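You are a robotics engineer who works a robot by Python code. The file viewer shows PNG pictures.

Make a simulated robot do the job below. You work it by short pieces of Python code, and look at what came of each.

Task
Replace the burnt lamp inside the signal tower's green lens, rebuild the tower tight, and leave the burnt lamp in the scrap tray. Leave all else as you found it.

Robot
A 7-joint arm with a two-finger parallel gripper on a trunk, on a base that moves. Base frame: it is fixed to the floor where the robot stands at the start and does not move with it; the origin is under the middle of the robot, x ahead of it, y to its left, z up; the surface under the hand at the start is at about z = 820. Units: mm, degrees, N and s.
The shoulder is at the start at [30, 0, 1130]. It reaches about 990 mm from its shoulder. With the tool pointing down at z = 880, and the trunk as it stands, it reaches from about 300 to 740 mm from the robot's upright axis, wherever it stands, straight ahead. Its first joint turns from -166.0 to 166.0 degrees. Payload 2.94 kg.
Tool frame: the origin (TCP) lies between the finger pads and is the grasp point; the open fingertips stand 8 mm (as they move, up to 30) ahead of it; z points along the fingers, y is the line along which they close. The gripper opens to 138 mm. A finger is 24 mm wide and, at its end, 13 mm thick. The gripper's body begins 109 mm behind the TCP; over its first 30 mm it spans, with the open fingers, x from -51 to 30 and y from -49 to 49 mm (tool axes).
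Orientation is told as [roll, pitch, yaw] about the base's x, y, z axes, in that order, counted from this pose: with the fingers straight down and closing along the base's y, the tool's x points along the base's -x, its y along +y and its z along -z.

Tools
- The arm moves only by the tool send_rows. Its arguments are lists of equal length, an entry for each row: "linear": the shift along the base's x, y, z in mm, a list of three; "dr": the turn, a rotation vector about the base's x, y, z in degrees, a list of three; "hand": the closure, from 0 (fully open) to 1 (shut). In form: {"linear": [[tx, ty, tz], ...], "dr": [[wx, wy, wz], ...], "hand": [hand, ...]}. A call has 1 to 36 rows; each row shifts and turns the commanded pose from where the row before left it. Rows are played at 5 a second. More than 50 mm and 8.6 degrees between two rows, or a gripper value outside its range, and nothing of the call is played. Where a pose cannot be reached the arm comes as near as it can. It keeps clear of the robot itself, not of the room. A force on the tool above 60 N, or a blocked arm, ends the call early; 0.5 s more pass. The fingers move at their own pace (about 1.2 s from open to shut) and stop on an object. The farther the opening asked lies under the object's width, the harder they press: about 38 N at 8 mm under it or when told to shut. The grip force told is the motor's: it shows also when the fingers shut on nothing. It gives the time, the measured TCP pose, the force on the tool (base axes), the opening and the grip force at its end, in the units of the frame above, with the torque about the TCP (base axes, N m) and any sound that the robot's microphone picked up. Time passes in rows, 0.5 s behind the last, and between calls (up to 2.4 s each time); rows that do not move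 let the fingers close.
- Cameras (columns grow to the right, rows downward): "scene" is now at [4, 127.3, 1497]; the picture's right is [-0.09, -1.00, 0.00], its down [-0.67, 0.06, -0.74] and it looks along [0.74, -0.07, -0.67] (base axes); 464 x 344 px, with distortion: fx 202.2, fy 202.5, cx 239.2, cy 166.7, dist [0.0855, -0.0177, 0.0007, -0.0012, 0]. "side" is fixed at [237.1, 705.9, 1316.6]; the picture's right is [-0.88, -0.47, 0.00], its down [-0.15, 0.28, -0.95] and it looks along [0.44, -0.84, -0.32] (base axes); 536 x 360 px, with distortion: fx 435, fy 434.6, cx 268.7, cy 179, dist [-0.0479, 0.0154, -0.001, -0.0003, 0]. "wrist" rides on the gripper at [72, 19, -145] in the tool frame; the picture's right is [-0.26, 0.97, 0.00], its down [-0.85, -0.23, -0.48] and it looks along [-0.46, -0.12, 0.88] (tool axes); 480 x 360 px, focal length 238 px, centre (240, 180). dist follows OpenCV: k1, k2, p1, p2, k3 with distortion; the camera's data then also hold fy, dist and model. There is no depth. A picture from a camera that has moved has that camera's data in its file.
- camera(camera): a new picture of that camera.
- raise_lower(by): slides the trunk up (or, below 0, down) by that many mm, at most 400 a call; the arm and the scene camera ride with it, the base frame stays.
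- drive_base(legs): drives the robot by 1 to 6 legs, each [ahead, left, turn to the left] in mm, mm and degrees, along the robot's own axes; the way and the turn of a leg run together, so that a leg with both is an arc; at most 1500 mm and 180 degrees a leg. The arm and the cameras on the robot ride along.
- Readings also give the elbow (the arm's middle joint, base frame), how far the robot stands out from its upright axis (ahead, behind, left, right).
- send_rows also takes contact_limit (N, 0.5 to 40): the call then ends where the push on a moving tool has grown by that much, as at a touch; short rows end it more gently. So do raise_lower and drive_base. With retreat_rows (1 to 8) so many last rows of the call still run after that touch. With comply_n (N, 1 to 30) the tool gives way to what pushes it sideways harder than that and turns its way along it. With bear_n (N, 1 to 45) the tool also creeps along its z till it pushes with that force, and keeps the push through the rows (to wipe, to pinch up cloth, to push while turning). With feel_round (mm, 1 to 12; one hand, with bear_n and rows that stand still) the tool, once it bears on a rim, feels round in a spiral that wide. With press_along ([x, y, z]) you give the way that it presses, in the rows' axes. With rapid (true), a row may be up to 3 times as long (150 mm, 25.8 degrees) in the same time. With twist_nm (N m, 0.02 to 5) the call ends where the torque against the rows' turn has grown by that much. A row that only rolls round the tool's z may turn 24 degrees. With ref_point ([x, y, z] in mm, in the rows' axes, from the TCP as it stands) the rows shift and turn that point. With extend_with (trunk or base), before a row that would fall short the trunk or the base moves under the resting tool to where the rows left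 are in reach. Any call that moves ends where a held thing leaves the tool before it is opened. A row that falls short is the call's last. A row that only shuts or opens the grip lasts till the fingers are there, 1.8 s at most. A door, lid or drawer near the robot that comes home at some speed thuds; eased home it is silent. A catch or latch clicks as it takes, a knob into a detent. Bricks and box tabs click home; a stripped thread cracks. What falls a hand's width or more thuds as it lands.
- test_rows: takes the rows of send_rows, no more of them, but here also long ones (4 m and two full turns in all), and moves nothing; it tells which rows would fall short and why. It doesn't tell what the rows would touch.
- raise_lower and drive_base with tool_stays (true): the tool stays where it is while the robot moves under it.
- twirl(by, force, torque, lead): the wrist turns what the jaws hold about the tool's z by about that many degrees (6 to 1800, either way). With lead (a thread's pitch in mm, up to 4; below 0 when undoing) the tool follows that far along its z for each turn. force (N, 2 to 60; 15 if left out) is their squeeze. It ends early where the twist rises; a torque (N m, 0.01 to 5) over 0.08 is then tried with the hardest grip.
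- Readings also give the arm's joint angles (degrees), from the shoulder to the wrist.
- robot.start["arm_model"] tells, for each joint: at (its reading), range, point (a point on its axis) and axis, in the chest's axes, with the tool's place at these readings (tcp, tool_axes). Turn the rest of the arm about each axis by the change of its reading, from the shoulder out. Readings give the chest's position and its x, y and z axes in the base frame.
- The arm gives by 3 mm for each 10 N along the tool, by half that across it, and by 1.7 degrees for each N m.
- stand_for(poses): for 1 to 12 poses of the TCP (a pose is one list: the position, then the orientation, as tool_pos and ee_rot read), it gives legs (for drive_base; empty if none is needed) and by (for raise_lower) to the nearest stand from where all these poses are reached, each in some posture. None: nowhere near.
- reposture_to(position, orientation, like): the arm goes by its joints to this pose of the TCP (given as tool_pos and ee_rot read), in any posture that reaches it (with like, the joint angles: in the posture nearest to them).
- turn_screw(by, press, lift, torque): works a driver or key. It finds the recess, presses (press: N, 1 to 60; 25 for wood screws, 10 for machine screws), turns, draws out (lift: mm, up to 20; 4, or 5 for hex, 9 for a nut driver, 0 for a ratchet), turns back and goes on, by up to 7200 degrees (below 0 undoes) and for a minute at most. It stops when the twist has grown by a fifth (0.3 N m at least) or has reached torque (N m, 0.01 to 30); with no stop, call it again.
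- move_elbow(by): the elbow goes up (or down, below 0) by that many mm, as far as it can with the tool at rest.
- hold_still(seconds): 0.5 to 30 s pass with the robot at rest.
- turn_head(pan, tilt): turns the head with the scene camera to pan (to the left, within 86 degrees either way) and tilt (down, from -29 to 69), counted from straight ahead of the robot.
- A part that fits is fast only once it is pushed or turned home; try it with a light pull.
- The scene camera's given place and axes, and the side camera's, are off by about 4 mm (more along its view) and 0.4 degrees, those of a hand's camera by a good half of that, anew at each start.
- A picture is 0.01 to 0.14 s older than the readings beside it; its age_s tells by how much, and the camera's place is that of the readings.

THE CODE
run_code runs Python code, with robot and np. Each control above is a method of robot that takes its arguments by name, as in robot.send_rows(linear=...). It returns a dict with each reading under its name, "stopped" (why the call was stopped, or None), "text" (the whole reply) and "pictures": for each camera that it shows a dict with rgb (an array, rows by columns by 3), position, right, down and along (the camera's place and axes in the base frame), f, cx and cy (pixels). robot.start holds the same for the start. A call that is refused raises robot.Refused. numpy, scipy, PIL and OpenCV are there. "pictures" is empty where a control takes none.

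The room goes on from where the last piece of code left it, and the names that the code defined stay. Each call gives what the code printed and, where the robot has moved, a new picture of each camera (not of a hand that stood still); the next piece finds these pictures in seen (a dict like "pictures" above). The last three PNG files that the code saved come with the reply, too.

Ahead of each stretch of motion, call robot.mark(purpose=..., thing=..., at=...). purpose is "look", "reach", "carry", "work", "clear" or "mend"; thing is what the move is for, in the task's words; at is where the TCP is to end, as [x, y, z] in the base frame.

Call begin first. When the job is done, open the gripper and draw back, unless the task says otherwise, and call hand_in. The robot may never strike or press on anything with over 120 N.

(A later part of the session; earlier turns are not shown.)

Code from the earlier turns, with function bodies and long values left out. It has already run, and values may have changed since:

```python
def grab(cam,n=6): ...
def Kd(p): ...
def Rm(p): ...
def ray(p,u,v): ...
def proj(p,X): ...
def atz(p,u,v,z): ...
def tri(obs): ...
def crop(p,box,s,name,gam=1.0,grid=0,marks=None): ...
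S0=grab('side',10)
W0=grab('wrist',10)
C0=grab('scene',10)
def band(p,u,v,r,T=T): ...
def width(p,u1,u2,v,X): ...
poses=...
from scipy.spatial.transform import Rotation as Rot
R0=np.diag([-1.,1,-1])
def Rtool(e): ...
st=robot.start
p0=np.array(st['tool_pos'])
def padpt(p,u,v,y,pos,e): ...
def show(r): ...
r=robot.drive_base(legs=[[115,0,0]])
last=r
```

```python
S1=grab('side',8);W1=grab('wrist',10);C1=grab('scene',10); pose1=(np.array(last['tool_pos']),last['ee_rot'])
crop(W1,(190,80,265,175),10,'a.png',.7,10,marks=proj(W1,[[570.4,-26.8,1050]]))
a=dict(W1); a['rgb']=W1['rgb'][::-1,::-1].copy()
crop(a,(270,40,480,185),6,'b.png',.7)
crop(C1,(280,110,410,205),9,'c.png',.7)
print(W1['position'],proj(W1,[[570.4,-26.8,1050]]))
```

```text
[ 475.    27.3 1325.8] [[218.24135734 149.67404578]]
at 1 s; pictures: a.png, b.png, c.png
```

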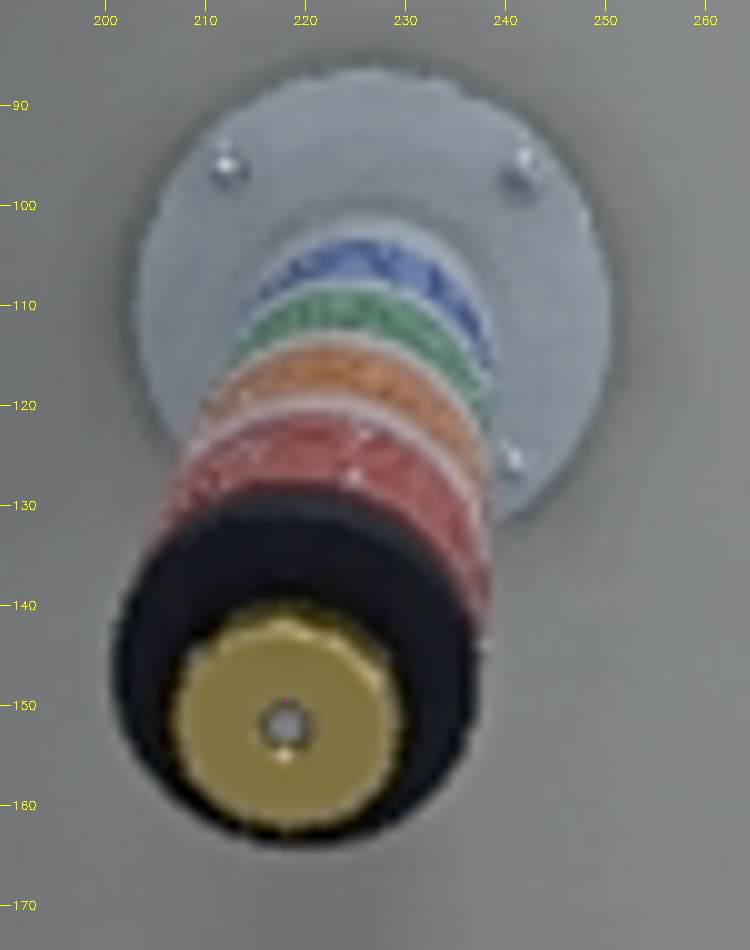

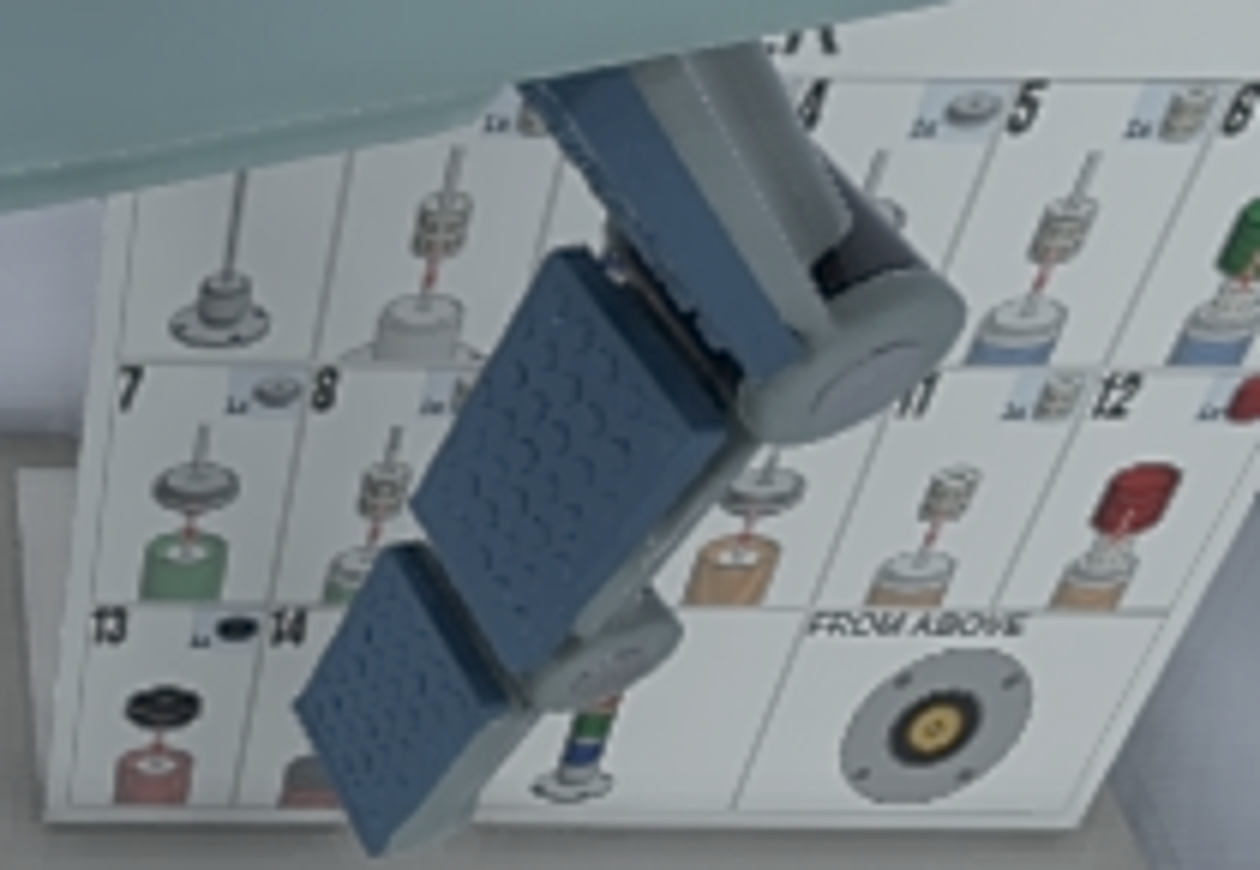

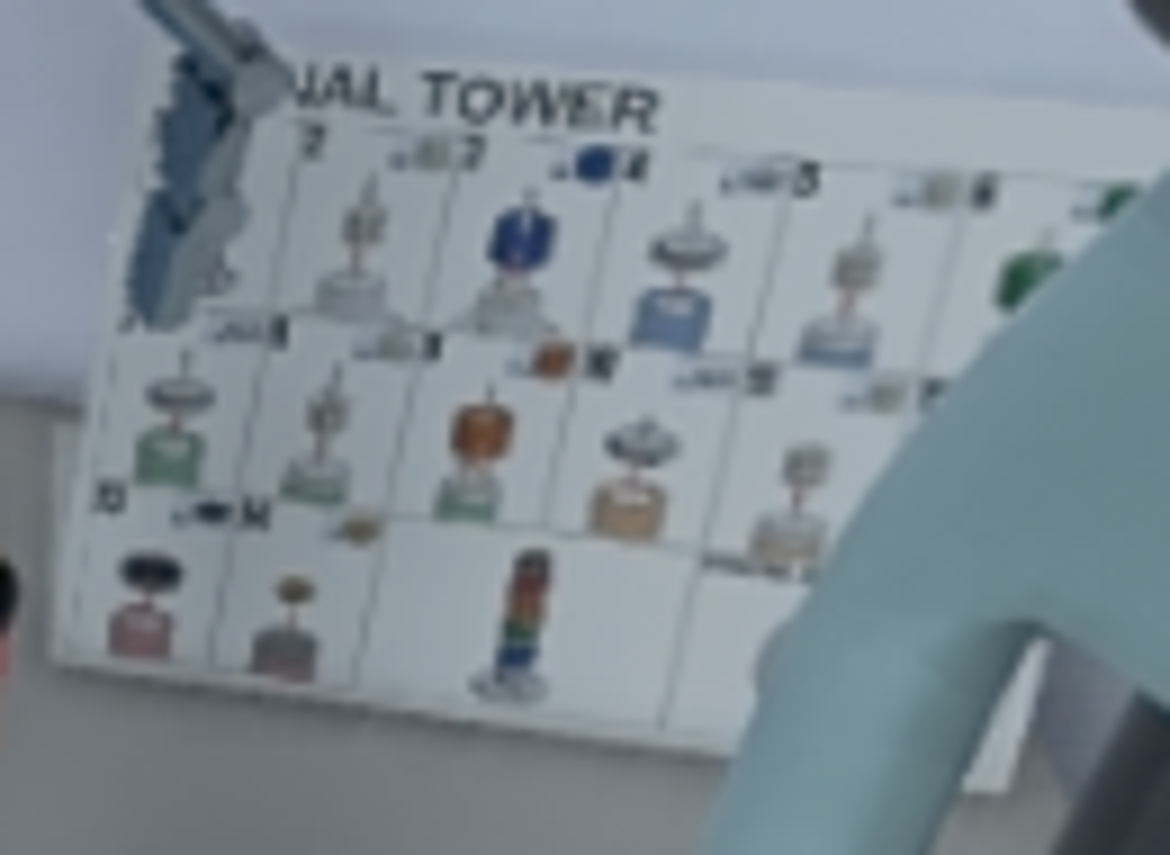

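```python
print(tri([(W1,218.1,152.0),(W0,241.4,221.2)]),tri([(W1,218.1,152.0),(S1,292.7,176.3)]))
def H(w): return float(np.clip(1-w/138.,0,1))
curw=138.
def rows_to(pts,w=None,step=45,yaw=0,rot=None,start=None,w0=None,wspan=None,ease=True):
    """polyline through pts (abs), corners rounded by sampling, eased at both ends"""
    p=np.array(last['tool_pos'] if start is None else start,float)
    P=np.array([p]+[np.array(q,float) for q in pts]); seg=np.linalg.norm(np.diff(P,axis=0),axis=1); s=np.r_[0,np.cumsum(seg)]
    L=s[-1]; n=max(1,int(np.ceil(L/step*(1.3 if ease else 1))))
    rv=np.zeros(3) if rot is None else np.array(rot,float)
    n=max(n,int(np.ceil(np.linalg.norm(rv)/6.4)))
    t=np.linspace(0,1,n+1)
    if ease and n>2: t=0.45*t+0.55*(3*t**2-2*t**3)
    Q=np.array([np.interp(t*L,s,P[:,i]) for i in range(3)]).T
    a=curw if w0 is None else w0; b=a if w is None else w
    f=t[1:] if wspan is None else np.clip((t[1:]-wspan[0])/(wspan[1]-wspan[0]),0,1)
    return np.diff(Q,axis=0).tolist(),(np.diff(t)[:,None]*rv).tolist(),[H(a+(b-a)*x) for x in f]
log=[]
def send(l,d,h,**k):
    global last,curw
    r=robot.send_rows(linear=l,dr=d,hand=h,**k); last=r; curw=138*(1-h[-1]); log.append(r['text'])
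    print(r['tool_pos'],r['ee_rot'],'F',r['ft_force'],'T',r['torque'],'w',r['grip_width'],r['finger_force'],'t',r['time_s'],r['stopped'] or '')
    for k_ in r:
        if k_ not in ('stopped','text','time_s','tool_pos','ee_rot','ft_force','torque','grip_width','finger_force','joint angles','elbow','trunk travel left (down, up)','robot x, y, heading','stands out','chest position','chest axes','head pan, tilt','pictures'): print('   ',k_,r[k_])
    return r
def go(pts,w=None,step=45,rot=None,wspan=None,ease=True,**k):
    l,d,h=rows_to(pts,w,step,rot=rot,wspan=wspan,ease=ease); return send(l,d,h,**k)
robot.mark(purpose='reach',thing='brass nut on the signal tower',at=[571,-27,1100])
r=go([[571,-27,1100]],w=44,step=25)
print(r['text'])
```

```text
(array([ 575.58426912,  -28.7762635 , 1043.41852313]), [np.float64(0.4333973250098717), np.float64(0.4333973250098576)]) (array([ 572.3286976 ,  -28.24555681, 1049.68458154]), [np.float64(1.0516161688021144), np.float64(1.0516161688022991)])
[572.4, -27.4, 1102.4] [0.1, 0.2, 0.2] F [-0.1, -0.2, 0.3] T [-0.01, 0.01, 0.02] w 44.0 0.1 t 2.8 
    joints allow a turn about the tool's z of [180.0, -170.0]
time_s: 2.8
tool_pos: [572.4, -27.4, 1102.4]
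ee_rot: [0.1, 0.2, 0.2]
ft_force: [-0.1, -0.2, 0.3]
torque: [-0.01, 0.01, 0.02]
grip_width: 44.0
finger_force: 0.1
joint angles: [13.1, 9.8, 10.5, 103.4, -1.8, 67.1, -2.0]
elbow: [236.7, -14.1, 1475.1]
joints allow a turn about the tool's z of: [180.0, -170.0]
trunk travel left (down, up): [-350.0, 104.0]
robot x, y, heading: [113.7, 2.6, -0.2]
stands out: [509.0, 283.0, 283.0, 283.0]
chest position: [115.2, 1.3, 1129.4]
chest axes: [[1.0, 0.0, 0.0002], [0.0, 1.0, 0.0], [-0.0002, 0.0, 1.0]]
head pan, tilt: [-5.2, 42.2]
at 3 s; pictures: scene, wrist, side
```

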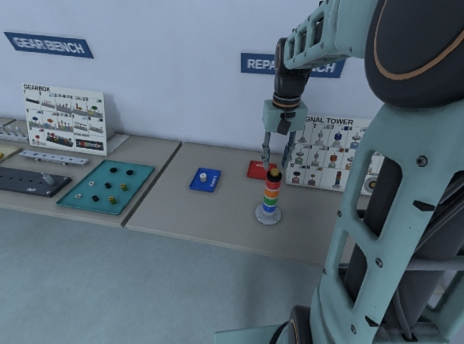

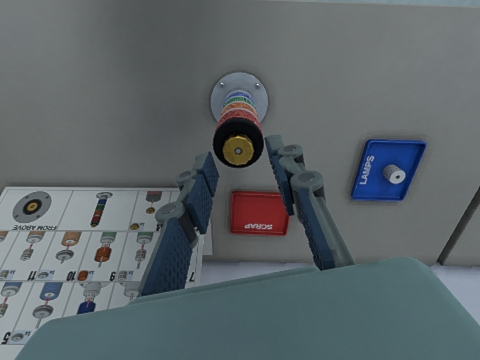

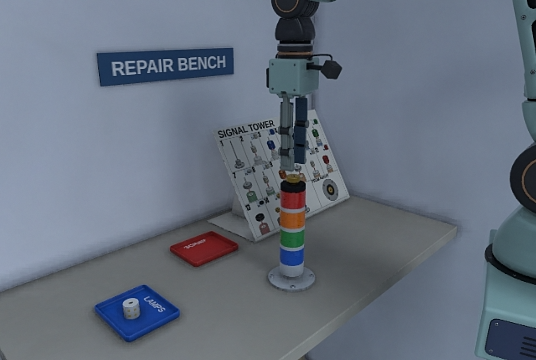

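```python
S2=grab('side',10);W2=grab('wrist',10);pose2=(np.array(last['tool_pos']),last['ee_rot'])
print(W2['position'],W2['right'],W2['down'],W2['along'])
crop(W2,(185,110,305,210),10,'a.png',.6,10)
crop(S2,(265,130,320,200),14,'b.png',.7,5)
crop(W2,(200,60,280,140),12,'c.png',.7,10)
```

```text
[ 499.8   -6.  1246.5] [0.2612 0.9653 0.0012] [ 0.8501 -0.2307  0.4733] [ 0.4571 -0.1226 -0.8809]
at 3 s; pictures: a.png, b.png, c.png
```

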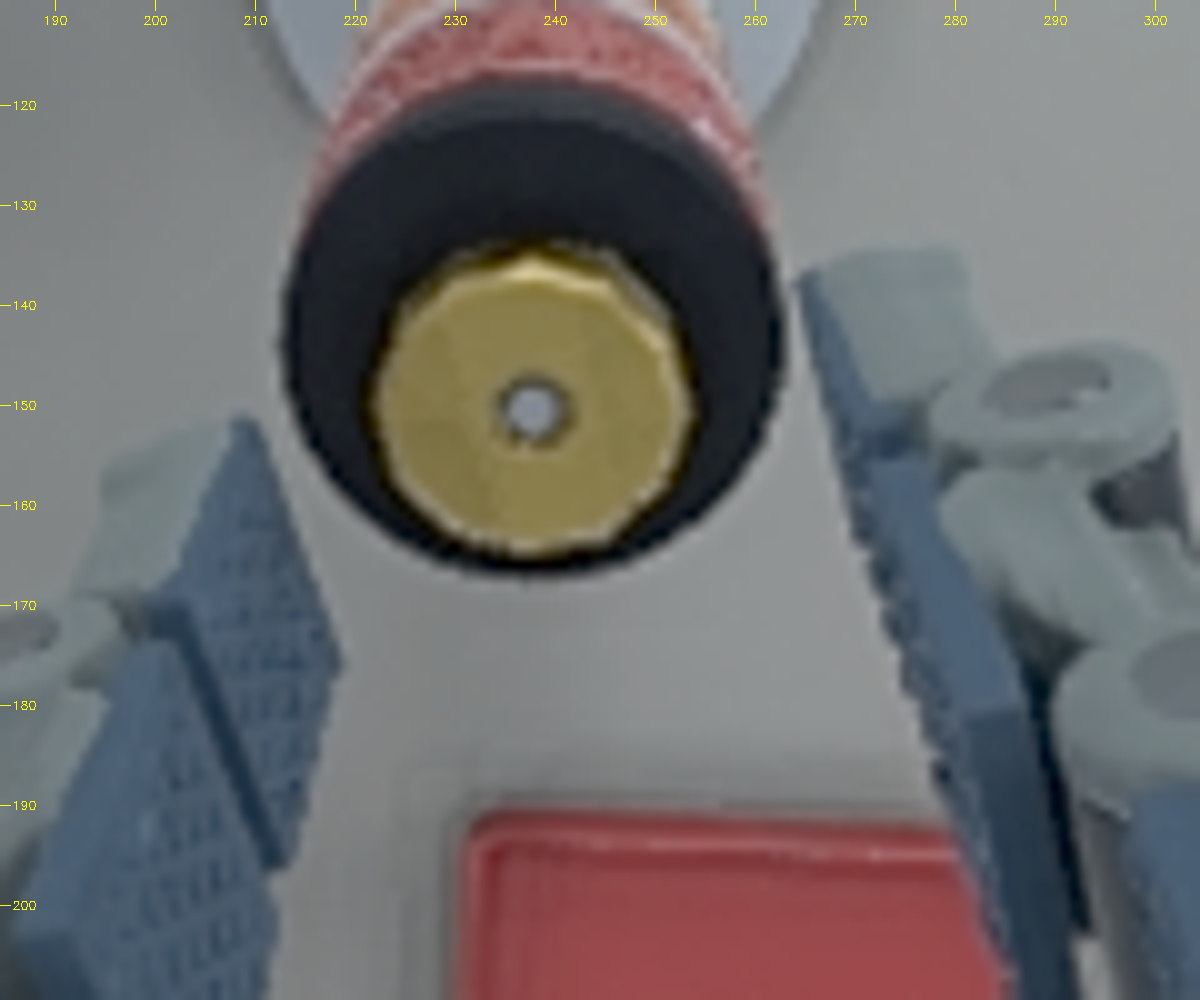

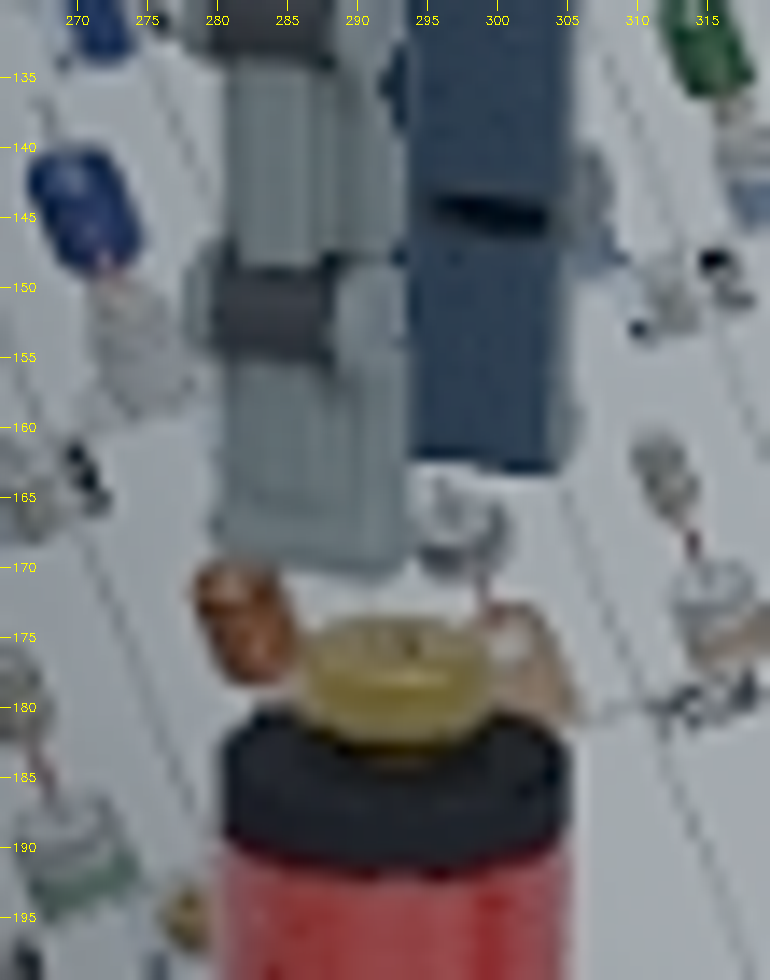

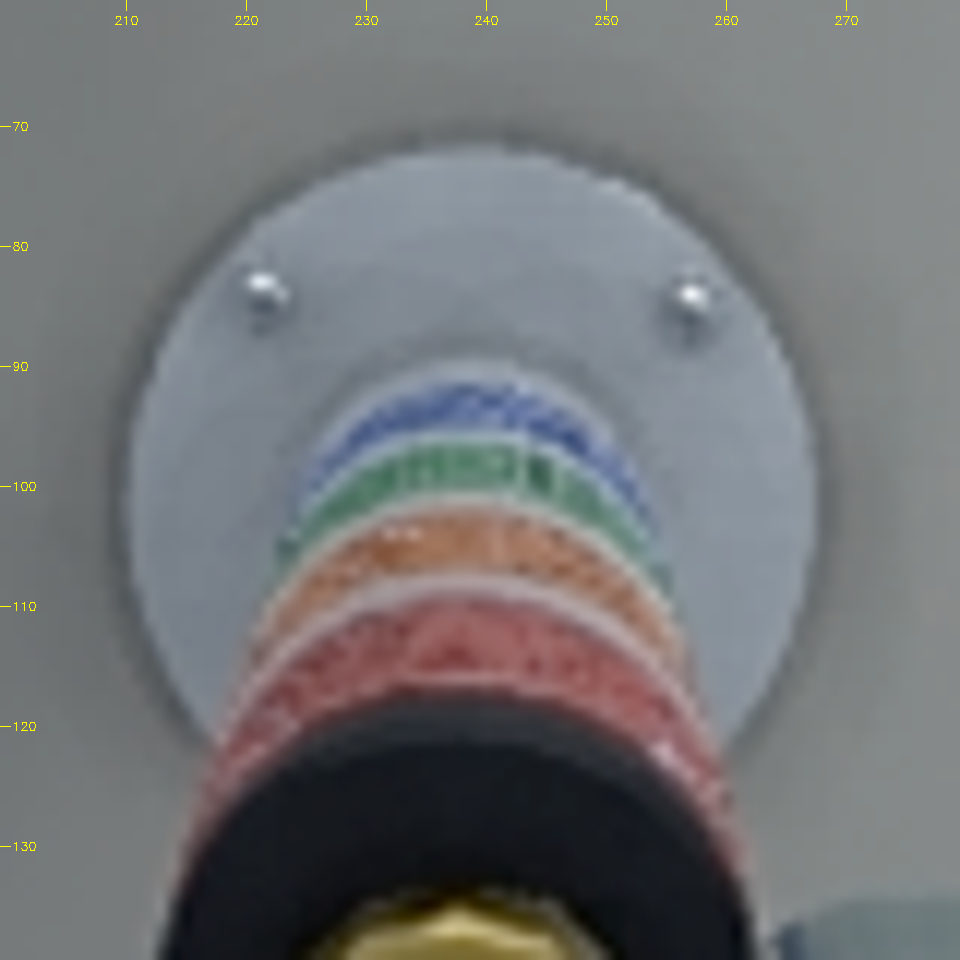

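```python
from scipy.optimize import least_squares
# nominal camera rotation in tool frame
Rs=[Rm(W0)@Rtool(st['ee_rot']),Rm(W1)@Rtool(pose1[1]),Rm(W2)@Rtool(pose2[1])]
for R in Rs: print(R.round(4).tolist())
for W,(p,e) in [(W0,(p0,st['ee_rot'])),(W1,pose1),(W2,pose2)]: print((Rtool(e).T@(W['position']-p)).round(1))
Rc0=Rot.from_matrix(Rs).mean().as_matrix(); c0=np.array([72,19,-145.])
f=238.1
def wp(X,c,R):
    Y=(np.atleast_2d(X)-c)@R.T; return np.c_[240+f*Y[:,0]/Y[:,2],180+f*Y[:,1]/Y[:,2]]
# (sx, sy, level, open idx, u, v)
obs=[(1,1,0,0,334,129.5),(-1,1,0,0,336.8,160.5),(1,1,1,0,356,146.5),(-1,1,1,0,357.5,180.5),(1,1,2,0,362,152),(1,1,3,0,399.6,180.7),
(1,-1,0,0,148,176.5),(-1,-1,0,0,160.8,202),(1,-1,1,0,128,202.3),(-1,-1,1,0,145,228.3),(1,-1,2,0,124,207.3),(-1,-1,2,0,141,235.3),(1,-1,3,0,93,248.5),(-1,-1,3,0,117.5,277.5),
(1,-1,0,1,209.3,151.3),(-1,-1,0,1,218.7,176),(1,-1,1,1,203,169.3),(-1,-1,1,1,213,196),(1,1,0,1,264,138),(1,1,1,1,271.5,152.5),(1,1,3,1,281,181)]
def res(x):
    c=c0+x[:3]; R=Rot.from_rotvec(np.radians(x[3:6])).as_matrix()@Rc0
    a=x[6]; zs=[0,x[7],x[8],x[9]]; zt=x[10:12]; hw=x[12:14]; out=[]
    for sx,sy,l,o,u,v in obs:
        out+=list((wp([sx*a,sy*hw[o],zt[o]-zs[l]],c,R)[0]-[u,v])/.6)
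    return np.r_[out,x[:3]/2,x[3:6]/.25,(hw-[69,22])/.5]
s=least_squares(res,[0]*6+[11.5,34,41,75,12,30,69,22]); print(s.x.round(2)); print((res(s.x)[:-8]*.6).round(1).reshape(-1,2).tolist())
print(np.sqrt(np.diag(np.linalg.inv(s.jac.T@s.jac))).round(2))
cc=c0+s.x[:3]; Rc=Rot.from_rotvec(np.radians(s.x[3:6])).as_matrix()@Rc0
print(wp([[0,0,z] for z in (0,20,30,50,52,54)],cc,Rc))
```

```text
[[-0.2615, 0.9652, -0.0013], [-0.848, -0.2304, -0.4773], [-0.461, -0.1237, 0.8788]]
[[-0.2628, 0.9649, 0.0008], [-0.8486, -0.2307, -0.476], [-0.4591, -0.1257, 0.8795]]
[[-0.2646, 0.9644, -0.0005], [-0.8477, -0.2328, -0.4767], [-0.4598, -0.1257, 0.8791]]
[  71.9   20.4 -143.7]
[  72.    20.6 -145.6]
[  73.    21.9 -143.8]
[-0.79 -0.58  0.   -0.6  -0.17  0.19 11.11 33.36 40.24 73.29 12.63 33.98
 68.69 23.11]
[[0.8, 0.2], [0.5, -1.3], [0.2, 0.2], [0.2, 0.7], [-0.1, -0.8], [-0.4, 0.2], [-0.6, 0.3], [-1.1, -0.9], [1.0, -1.0], [-0.2, 0.4], [0.2, 0.4], [-0.1, 0.4], [1.1, -0.8], [-0.2, 1.6], [-0.3, 0.2], [-1.3, -0.6], [0.4, 0.0], [0.5, 0.4], [1.6, -1.1], [-1.0, 0.2], [-1.4, 0.7]]
[0.59 0.49 2.   0.16 0.16 0.08 0.13 0.51 0.57 0.68 2.33 2.45 0.46 0.21]
[[240.65486712 175.97867808]
 [240.55730023 164.0254171 ]
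 [240.51535926 158.88708205]
 [240.44223669 149.92858097]
 [240.43560642 149.11628298]
 [240.42908763 148.31764366]]
at 3 s; pictures: none, as the robot has not moved
```

```python
def tool_pt(u,v,z,c=None,R=None):
    c=cc if c is None else c; R=Rc if R is None else R
    w=R.T@np.array([(u-240)/f,(v-180)/f,1]); return c+w*(z-c[2])/w[2]
print(tool_pt(237.7,150.6,54),tool_pt(237.7,150.6,51,c0,Rc0))
cmd=np.array([571.5,-27.,1101.])   # my running account of the commanded pose
def mv(pts,w=None,step=45,rot=None,wspan=None,ease=True,**k):
    global cmd
    l,d,h=rows_to(pts,w,step,rot=rot,wspan=wspan,ease=ease,start=cmd); r=send(l,d,h,**k)
    if r['stopped']: print('STOPPED',r['text']); cmd=np.array(r['tool_pos'],float)
    else: cmd=np.array(pts[-1],float)
    return r
robot.mark(purpose='reach',thing='brass nut on the signal tower',at=[572,-29.5,1071.5])
r=mv([cmd+[0.6,-2.6,-12],cmd+[0.6,-2.6,-29.5]],step=12)
S3=grab('side',10);W3=grab('wrist',10)
crop(W3,(185,110,305,210),10,'a.png',.6,10)
crop(S3,(265,140,320,210),14,'b.png',.7,5)
print(cmd,W3['position'])
```

```text
[-1.44033457 -2.89128105 54.        ] [-1.69709507 -3.11174943 51.        ]
[573.8, -28.1, 1070.9] [0.1, 0.1, 0.1] F [-0.7, 0.4, -0.3] T [-0.02, 0.03, -0.01] w 44.0 0.0 t 4.0 
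    joints allow a turn about the tool's z of [180.0, -230.0]
[ 572.1  -29.6 1071.5] [ 501.6  -10.1 1215.8]
at 4 s; pictures: scene, wrist, side, a.png, b.png
```

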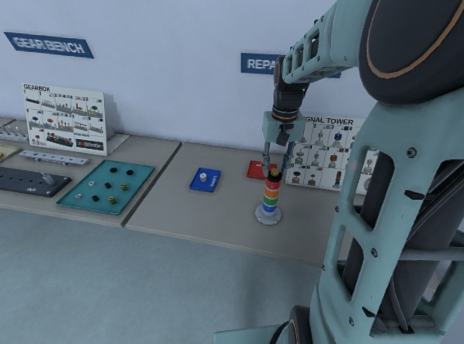

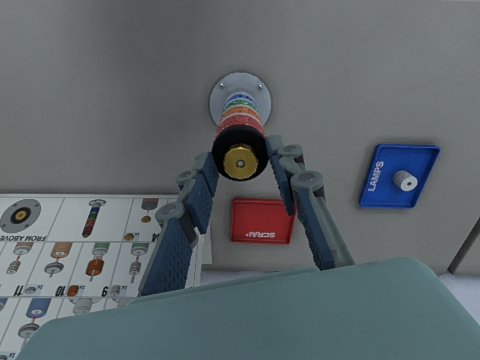

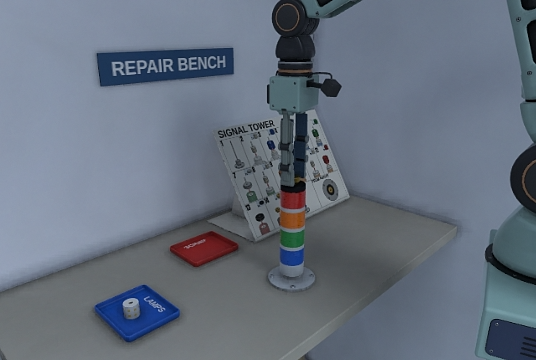

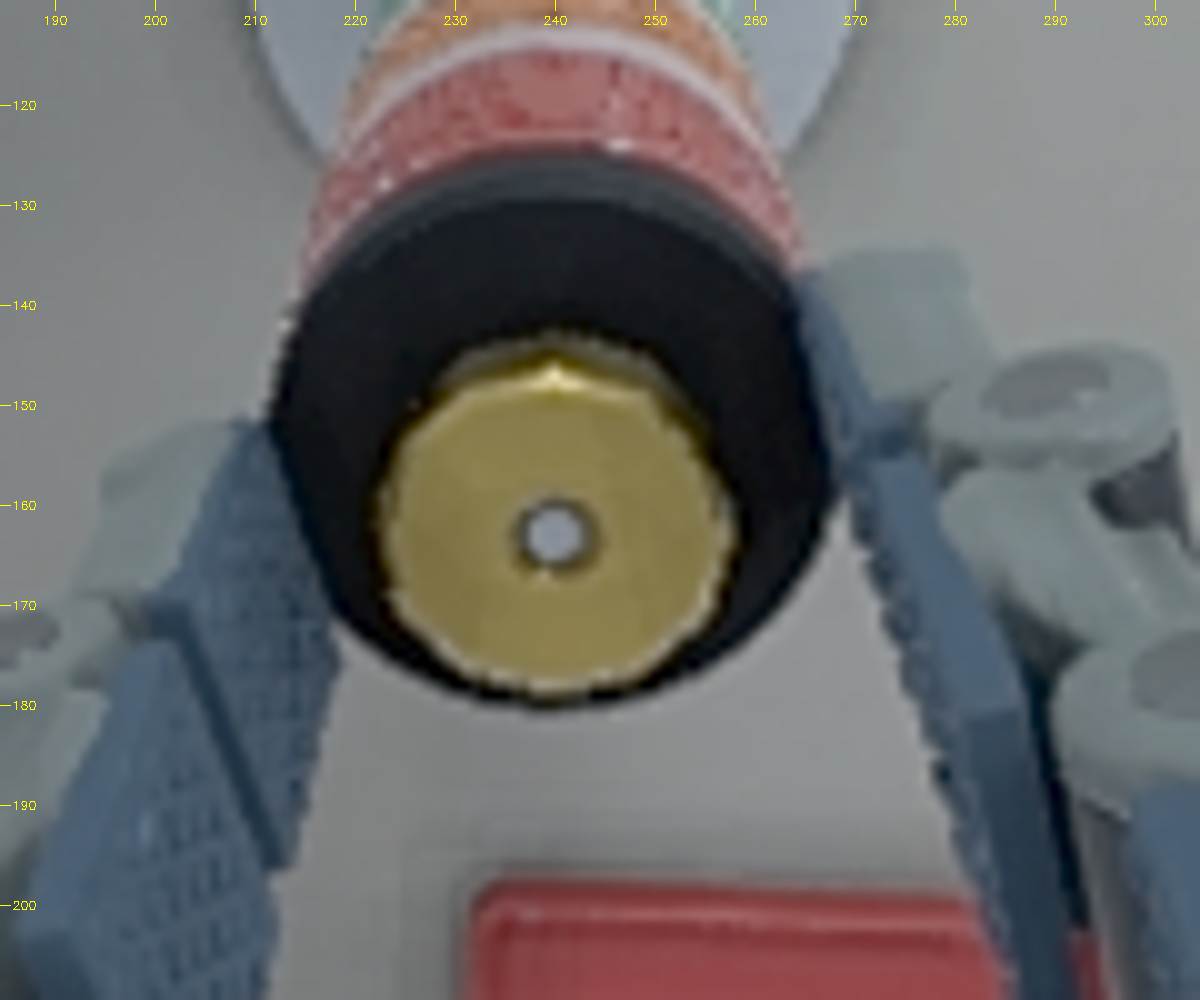

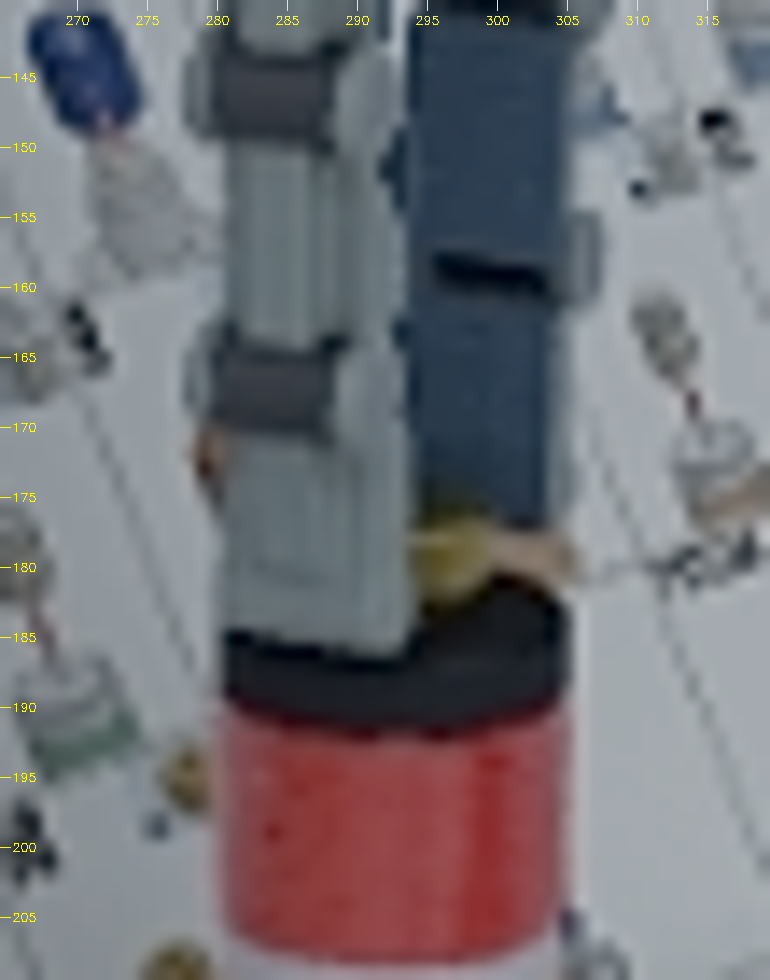

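```python
robot.mark(purpose='work',thing='brass nut: unscrew it',at=[572.8,-30.3,1071.5])
r=send([[0.7,-0.7,0],[0,0,0],[0,0,0],[0,0,0]],[[0,0,0]]*4,[H(32),H(18),H(18),H(18)]); cmd=cmd+[0.7,-0.7,0]
W4=grab('wrist',8); crop(W4,(185,110,305,210),10,'a.png',.6,10)
print(r['text'])
```

```text
[572.9, -30.7, 1071.0] [0.0, 0.1, 0.1] F [0.4, -2.3, -0.3] T [-0.02, 0.04, -0.01] w 28.0 32.5 t 5.6 
    mean force [0.09, -1.77, 0.14]
    joints allow a turn about the tool's z of [180.0, -220.0]
time_s: 5.6
tool_pos: [572.9, -30.7, 1071.0]
ee_rot: [0.0, 0.1, 0.1]
ft_force: [0.4, -2.3, -0.3]
mean force: [0.09, -1.77, 0.14]
torque: [-0.02, 0.04, -0.01]
grip_width: 28.0
finger_force: 32.5
joint angles: [13.0, 11.6, 10.2, 106.5, -2.3, 62.3, -1.9]
elbow: [251.8, -17.3, 1474.8]
joints allow a turn about the tool's z of: [180.0, -220.0]
trunk travel left (down, up): [-350.0, 104.0]
robot x, y, heading: [113.7, 2.6, -0.2]
stands out: [510.0, 283.0, 283.0, 283.0]
chest position: [115.4, 1.0, 1129.4]
chest axes: [[1.0, 0.0, 0.0], [0.0, 1.0, 0.0003], [0.0, -0.0003, 1.0]]
head pan, tilt: [-5.2, 42.2]
at 6 s; pictures: scene, wrist, side, a.png
```

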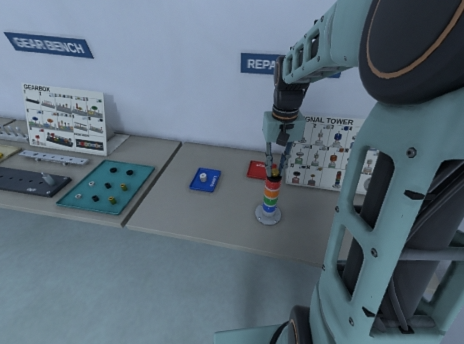

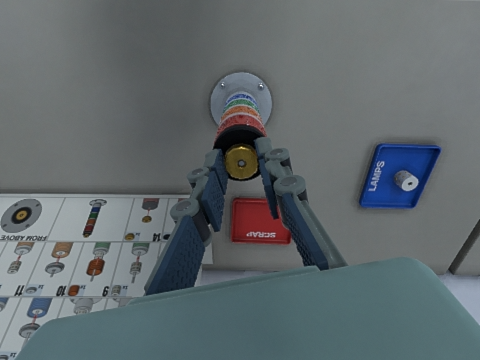

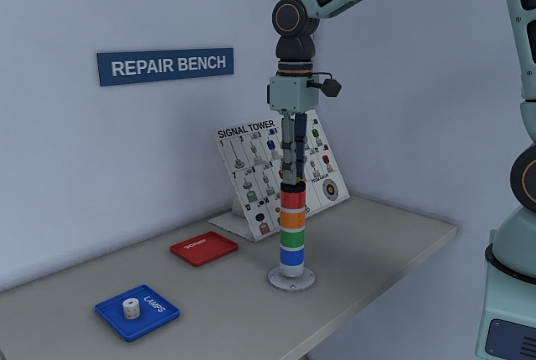

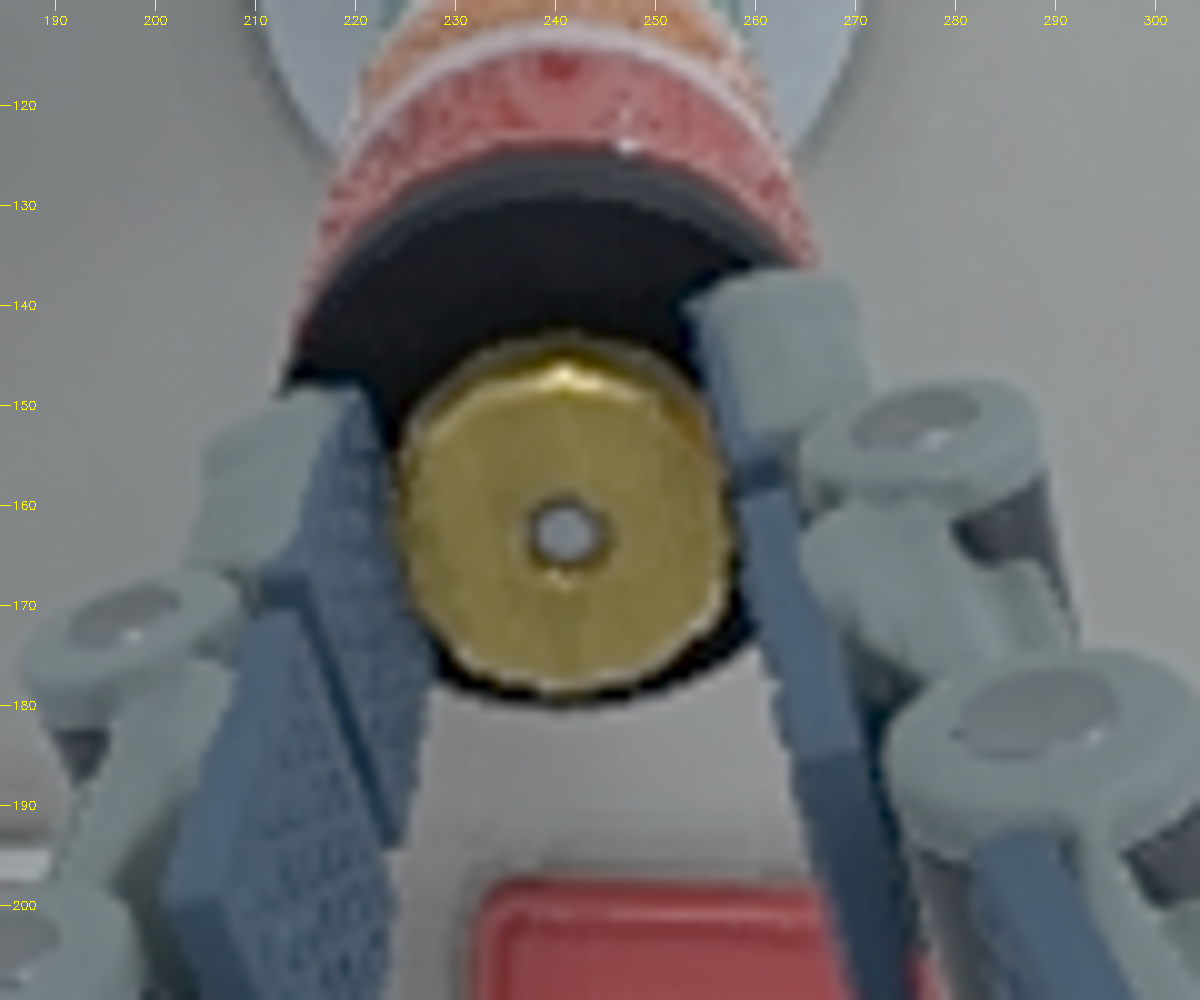

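```python
r=send([[0,-0.2,0],[0,0,0],[0,0,0]],[[0,0,1.5],[0,0,1.5],[0,0,1.]],[H(18)]*3); cmd=cmd+[0,-0.2,0]
W5=grab('wrist',6); crop(W5,(185,110,305,210),8,'a.png',.6,10)
```

```text
[572.9, -30.8, 1071.0] [-0.1, 0.1, 4.0] F [1.2, -1.0, -2.6] T [-0.02, -0.04, -0.01] w 28.0 33.2 t 7.0 
    joints allow a turn about the tool's z of [180.0, -170.0]
at 7 s; pictures: scene, wrist, side, a.png
```

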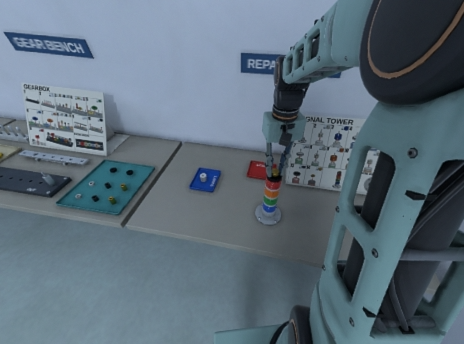

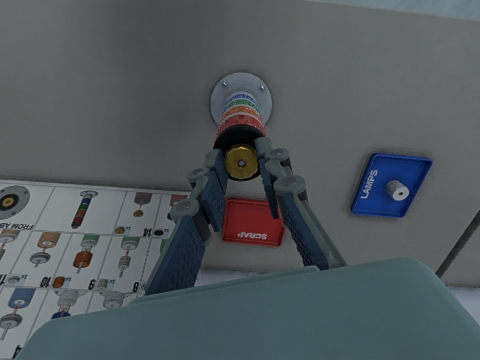

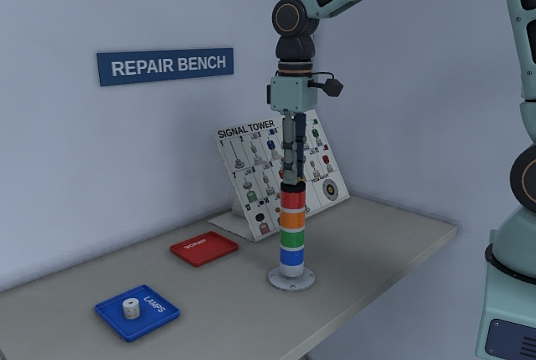

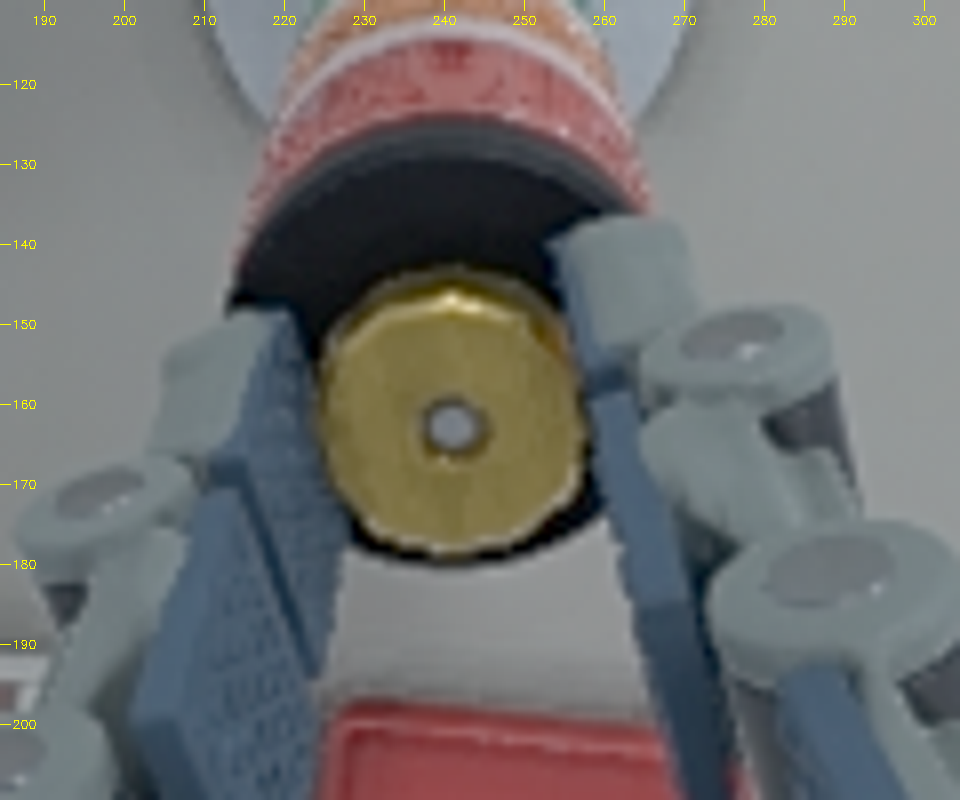

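```python
r=robot.twirl(by=-360,force=15,torque=0.4,lead=-1.0); last=r; print(r['text'])
W6=grab('wrist',8); S6=grab('side',8); crop(W6,(185,110,305,210),8,'a.png',.6,10); crop(S6,(265,140,320,210),12,'b.png',.7,5)
```

```text
time_s: 39.6
tool_pos: [574.5, -29.9, 1070.8]
ee_rot: [0.2, -0.1, 3.7]
ft_force: [0.0, -0.3, 0.1]
mean force: [-0.14, 0.2, -0.05]
torque: [0.01, 0.03, 0.01]
grip_width: 41.8
finger_force: 0.0
joint angles: [9.3, 11.5, 5.9, 106.2, -1.1, 62.5, -6.8]
elbow: [250.2, -14.2, 1476.6]
trunk travel left (down, up): [-350.0, 104.0]
robot x, y, heading: [113.7, 2.6, -0.2]
stands out: [512.0, 283.0, 283.0, 283.0]
chest position: [114.5, -0.2, 1129.7]
chest axes: [[1.0, 0.0, 0.0], [0.0, 1.0, 0.0], [0.0, 0.0, 1.0]]
head pan, tilt: [-5.2, 42.2]
fingers rolled: -360.0
strokes: 4
at 40 s; pictures: scene, wrist, side, a.png, b.png
```

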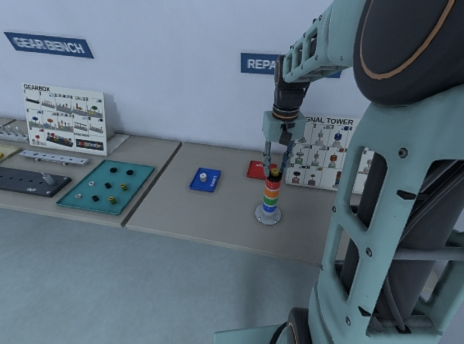

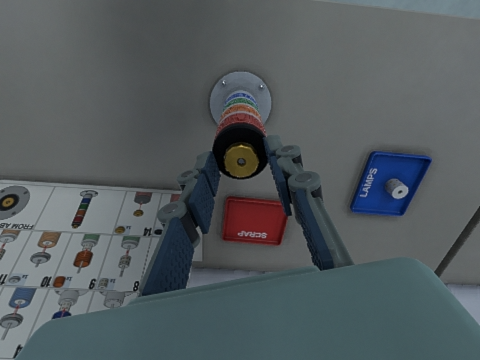

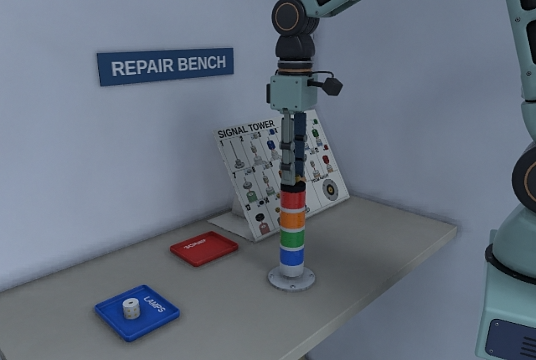

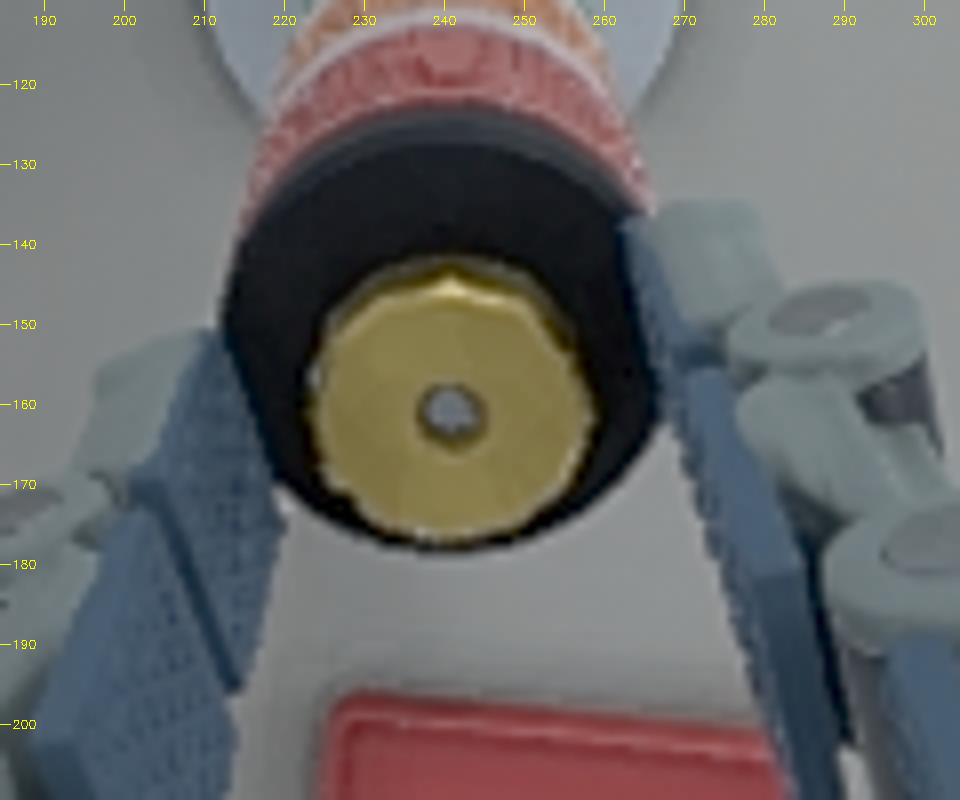

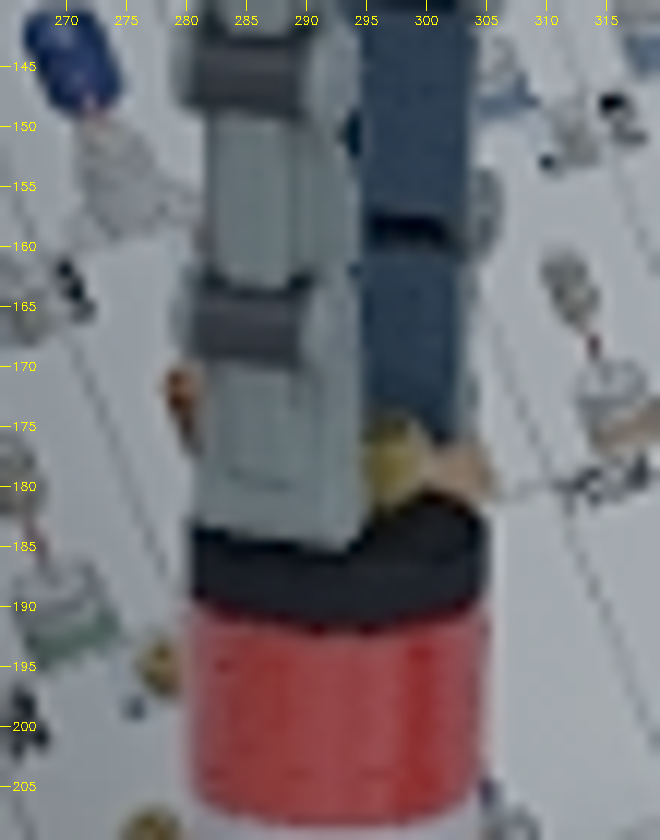

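```python
r=robot.twirl(by=-1800,force=15,lead=-1.0); last=r; print(r['text'])
W7=grab('wrist',8); S7=grab('side',8); crop(W7,(185,110,305,210),8,'a.png',.6,10); crop(S7,(265,140,320,210),12,'b.png',.7,5)
```

```text
time_s: 109.2
tool_pos: [574.7, -30.5, 1075.4]
ee_rot: [0.5, -0.5, 154.3]
ft_force: [-1.1, -0.4, -0.4]
mean force: [0.07, -0.1, 0.06]
torque: [0.01, 0.05, 0.01]
grip_width: 41.8
finger_force: 0.1
joint angles: [19.4, 12.2, 17.7, 105.4, -4.3, 63.7, -154.5]
elbow: [250.0, -26.3, 1475.6]
trunk travel left (down, up): [-350.0, 104.0]
robot x, y, heading: [113.7, 2.6, -0.2]
stands out: [541.0, 283.0, 283.0, 283.0]
chest position: [114.5, -0.2, 1129.7]
chest axes: [[1.0, 0.0, 0.0], [0.0, 1.0, 0.0], [0.0, 0.0, 1.0]]
head pan, tilt: [-5.2, 42.2]
fingers rolled: -1050.0
strokes: 7
at 109 s; pictures: scene, wrist, side, a.png, b.png
```

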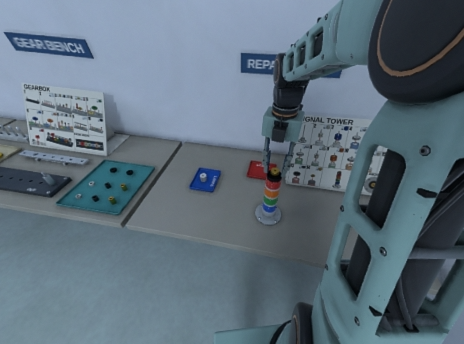

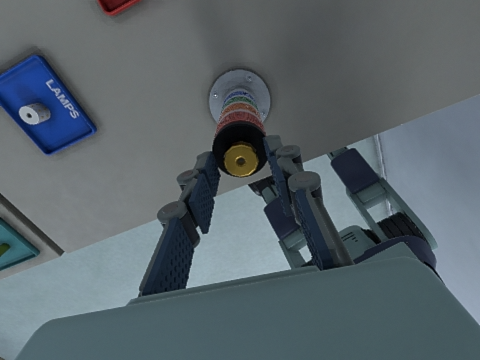

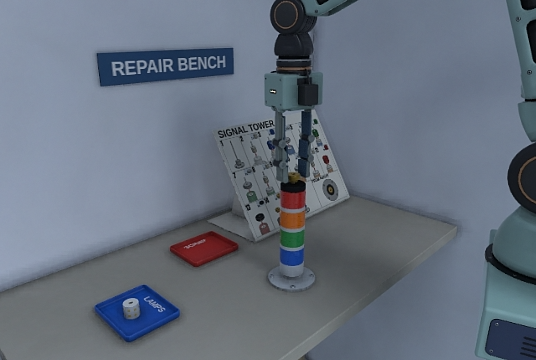

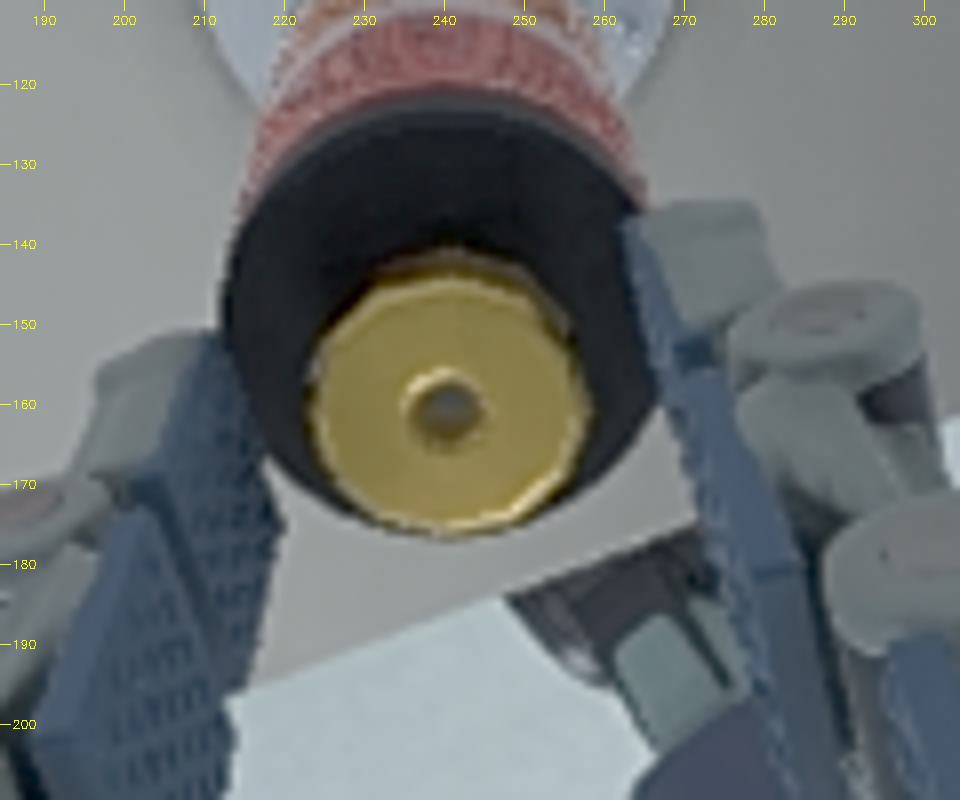

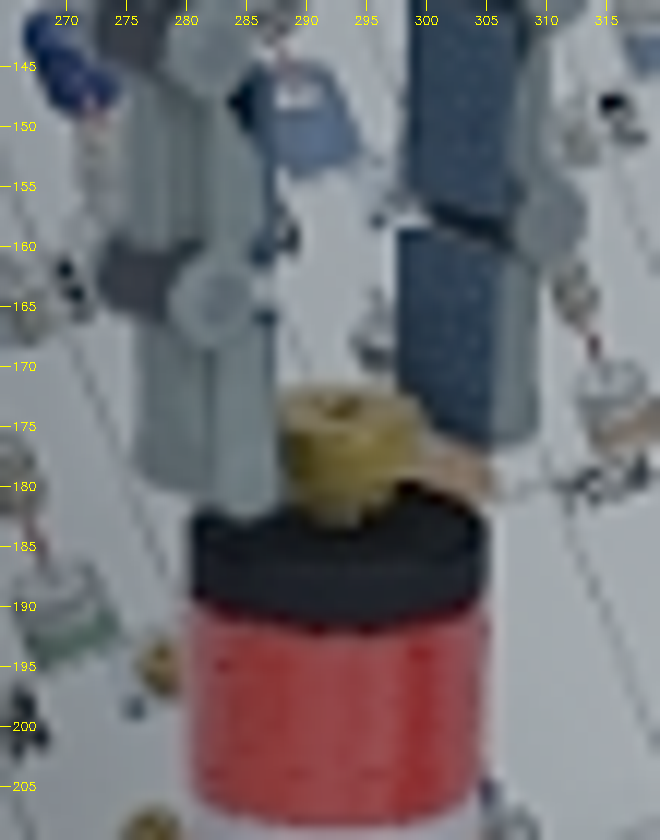

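```python
r=robot.twirl(by=-1800,force=15,lead=-1.0); last=r; print(r['text'])
W8=grab('wrist',8); S8=grab('side',8); crop(W8,(185,110,305,210),8,'a.png',.6,10); crop(S8,(265,140,320,210),12,'b.png',.7,5)
```

```text
time_s: 171.2
tool_pos: [574.2, -30.9, 1080.9]
ee_rot: [0.6, -0.9, 154.4]
ft_force: [-0.4, 0.3, -0.7]
torque: [-0.02, 0.02, -0.01]
grip_width: 27.9
finger_force: 37.1
joint angles: [17.8, 12.1, 15.9, 104.3, -3.8, 65.2, -154.9]
elbow: [248.6, -20.6, 1474.1]
trunk travel left (down, up): [-350.0, 104.0]
robot x, y, heading: [113.7, 2.6, -0.2]
stands out: [543.0, 283.0, 283.0, 283.0]
chest position: [114.5, -0.2, 1129.7]
chest axes: [[1.0, 0.0, 0.0], [0.0, 1.0, 0.0], [0.0, 0.0, 1.0]]
head pan, tilt: [-5.2, 42.2]
fingers rolled: -757.0
strokes: 8
stopped: it has come off its thread and is still held
at 171 s; pictures: scene, wrist, side, a.png, b.png
```

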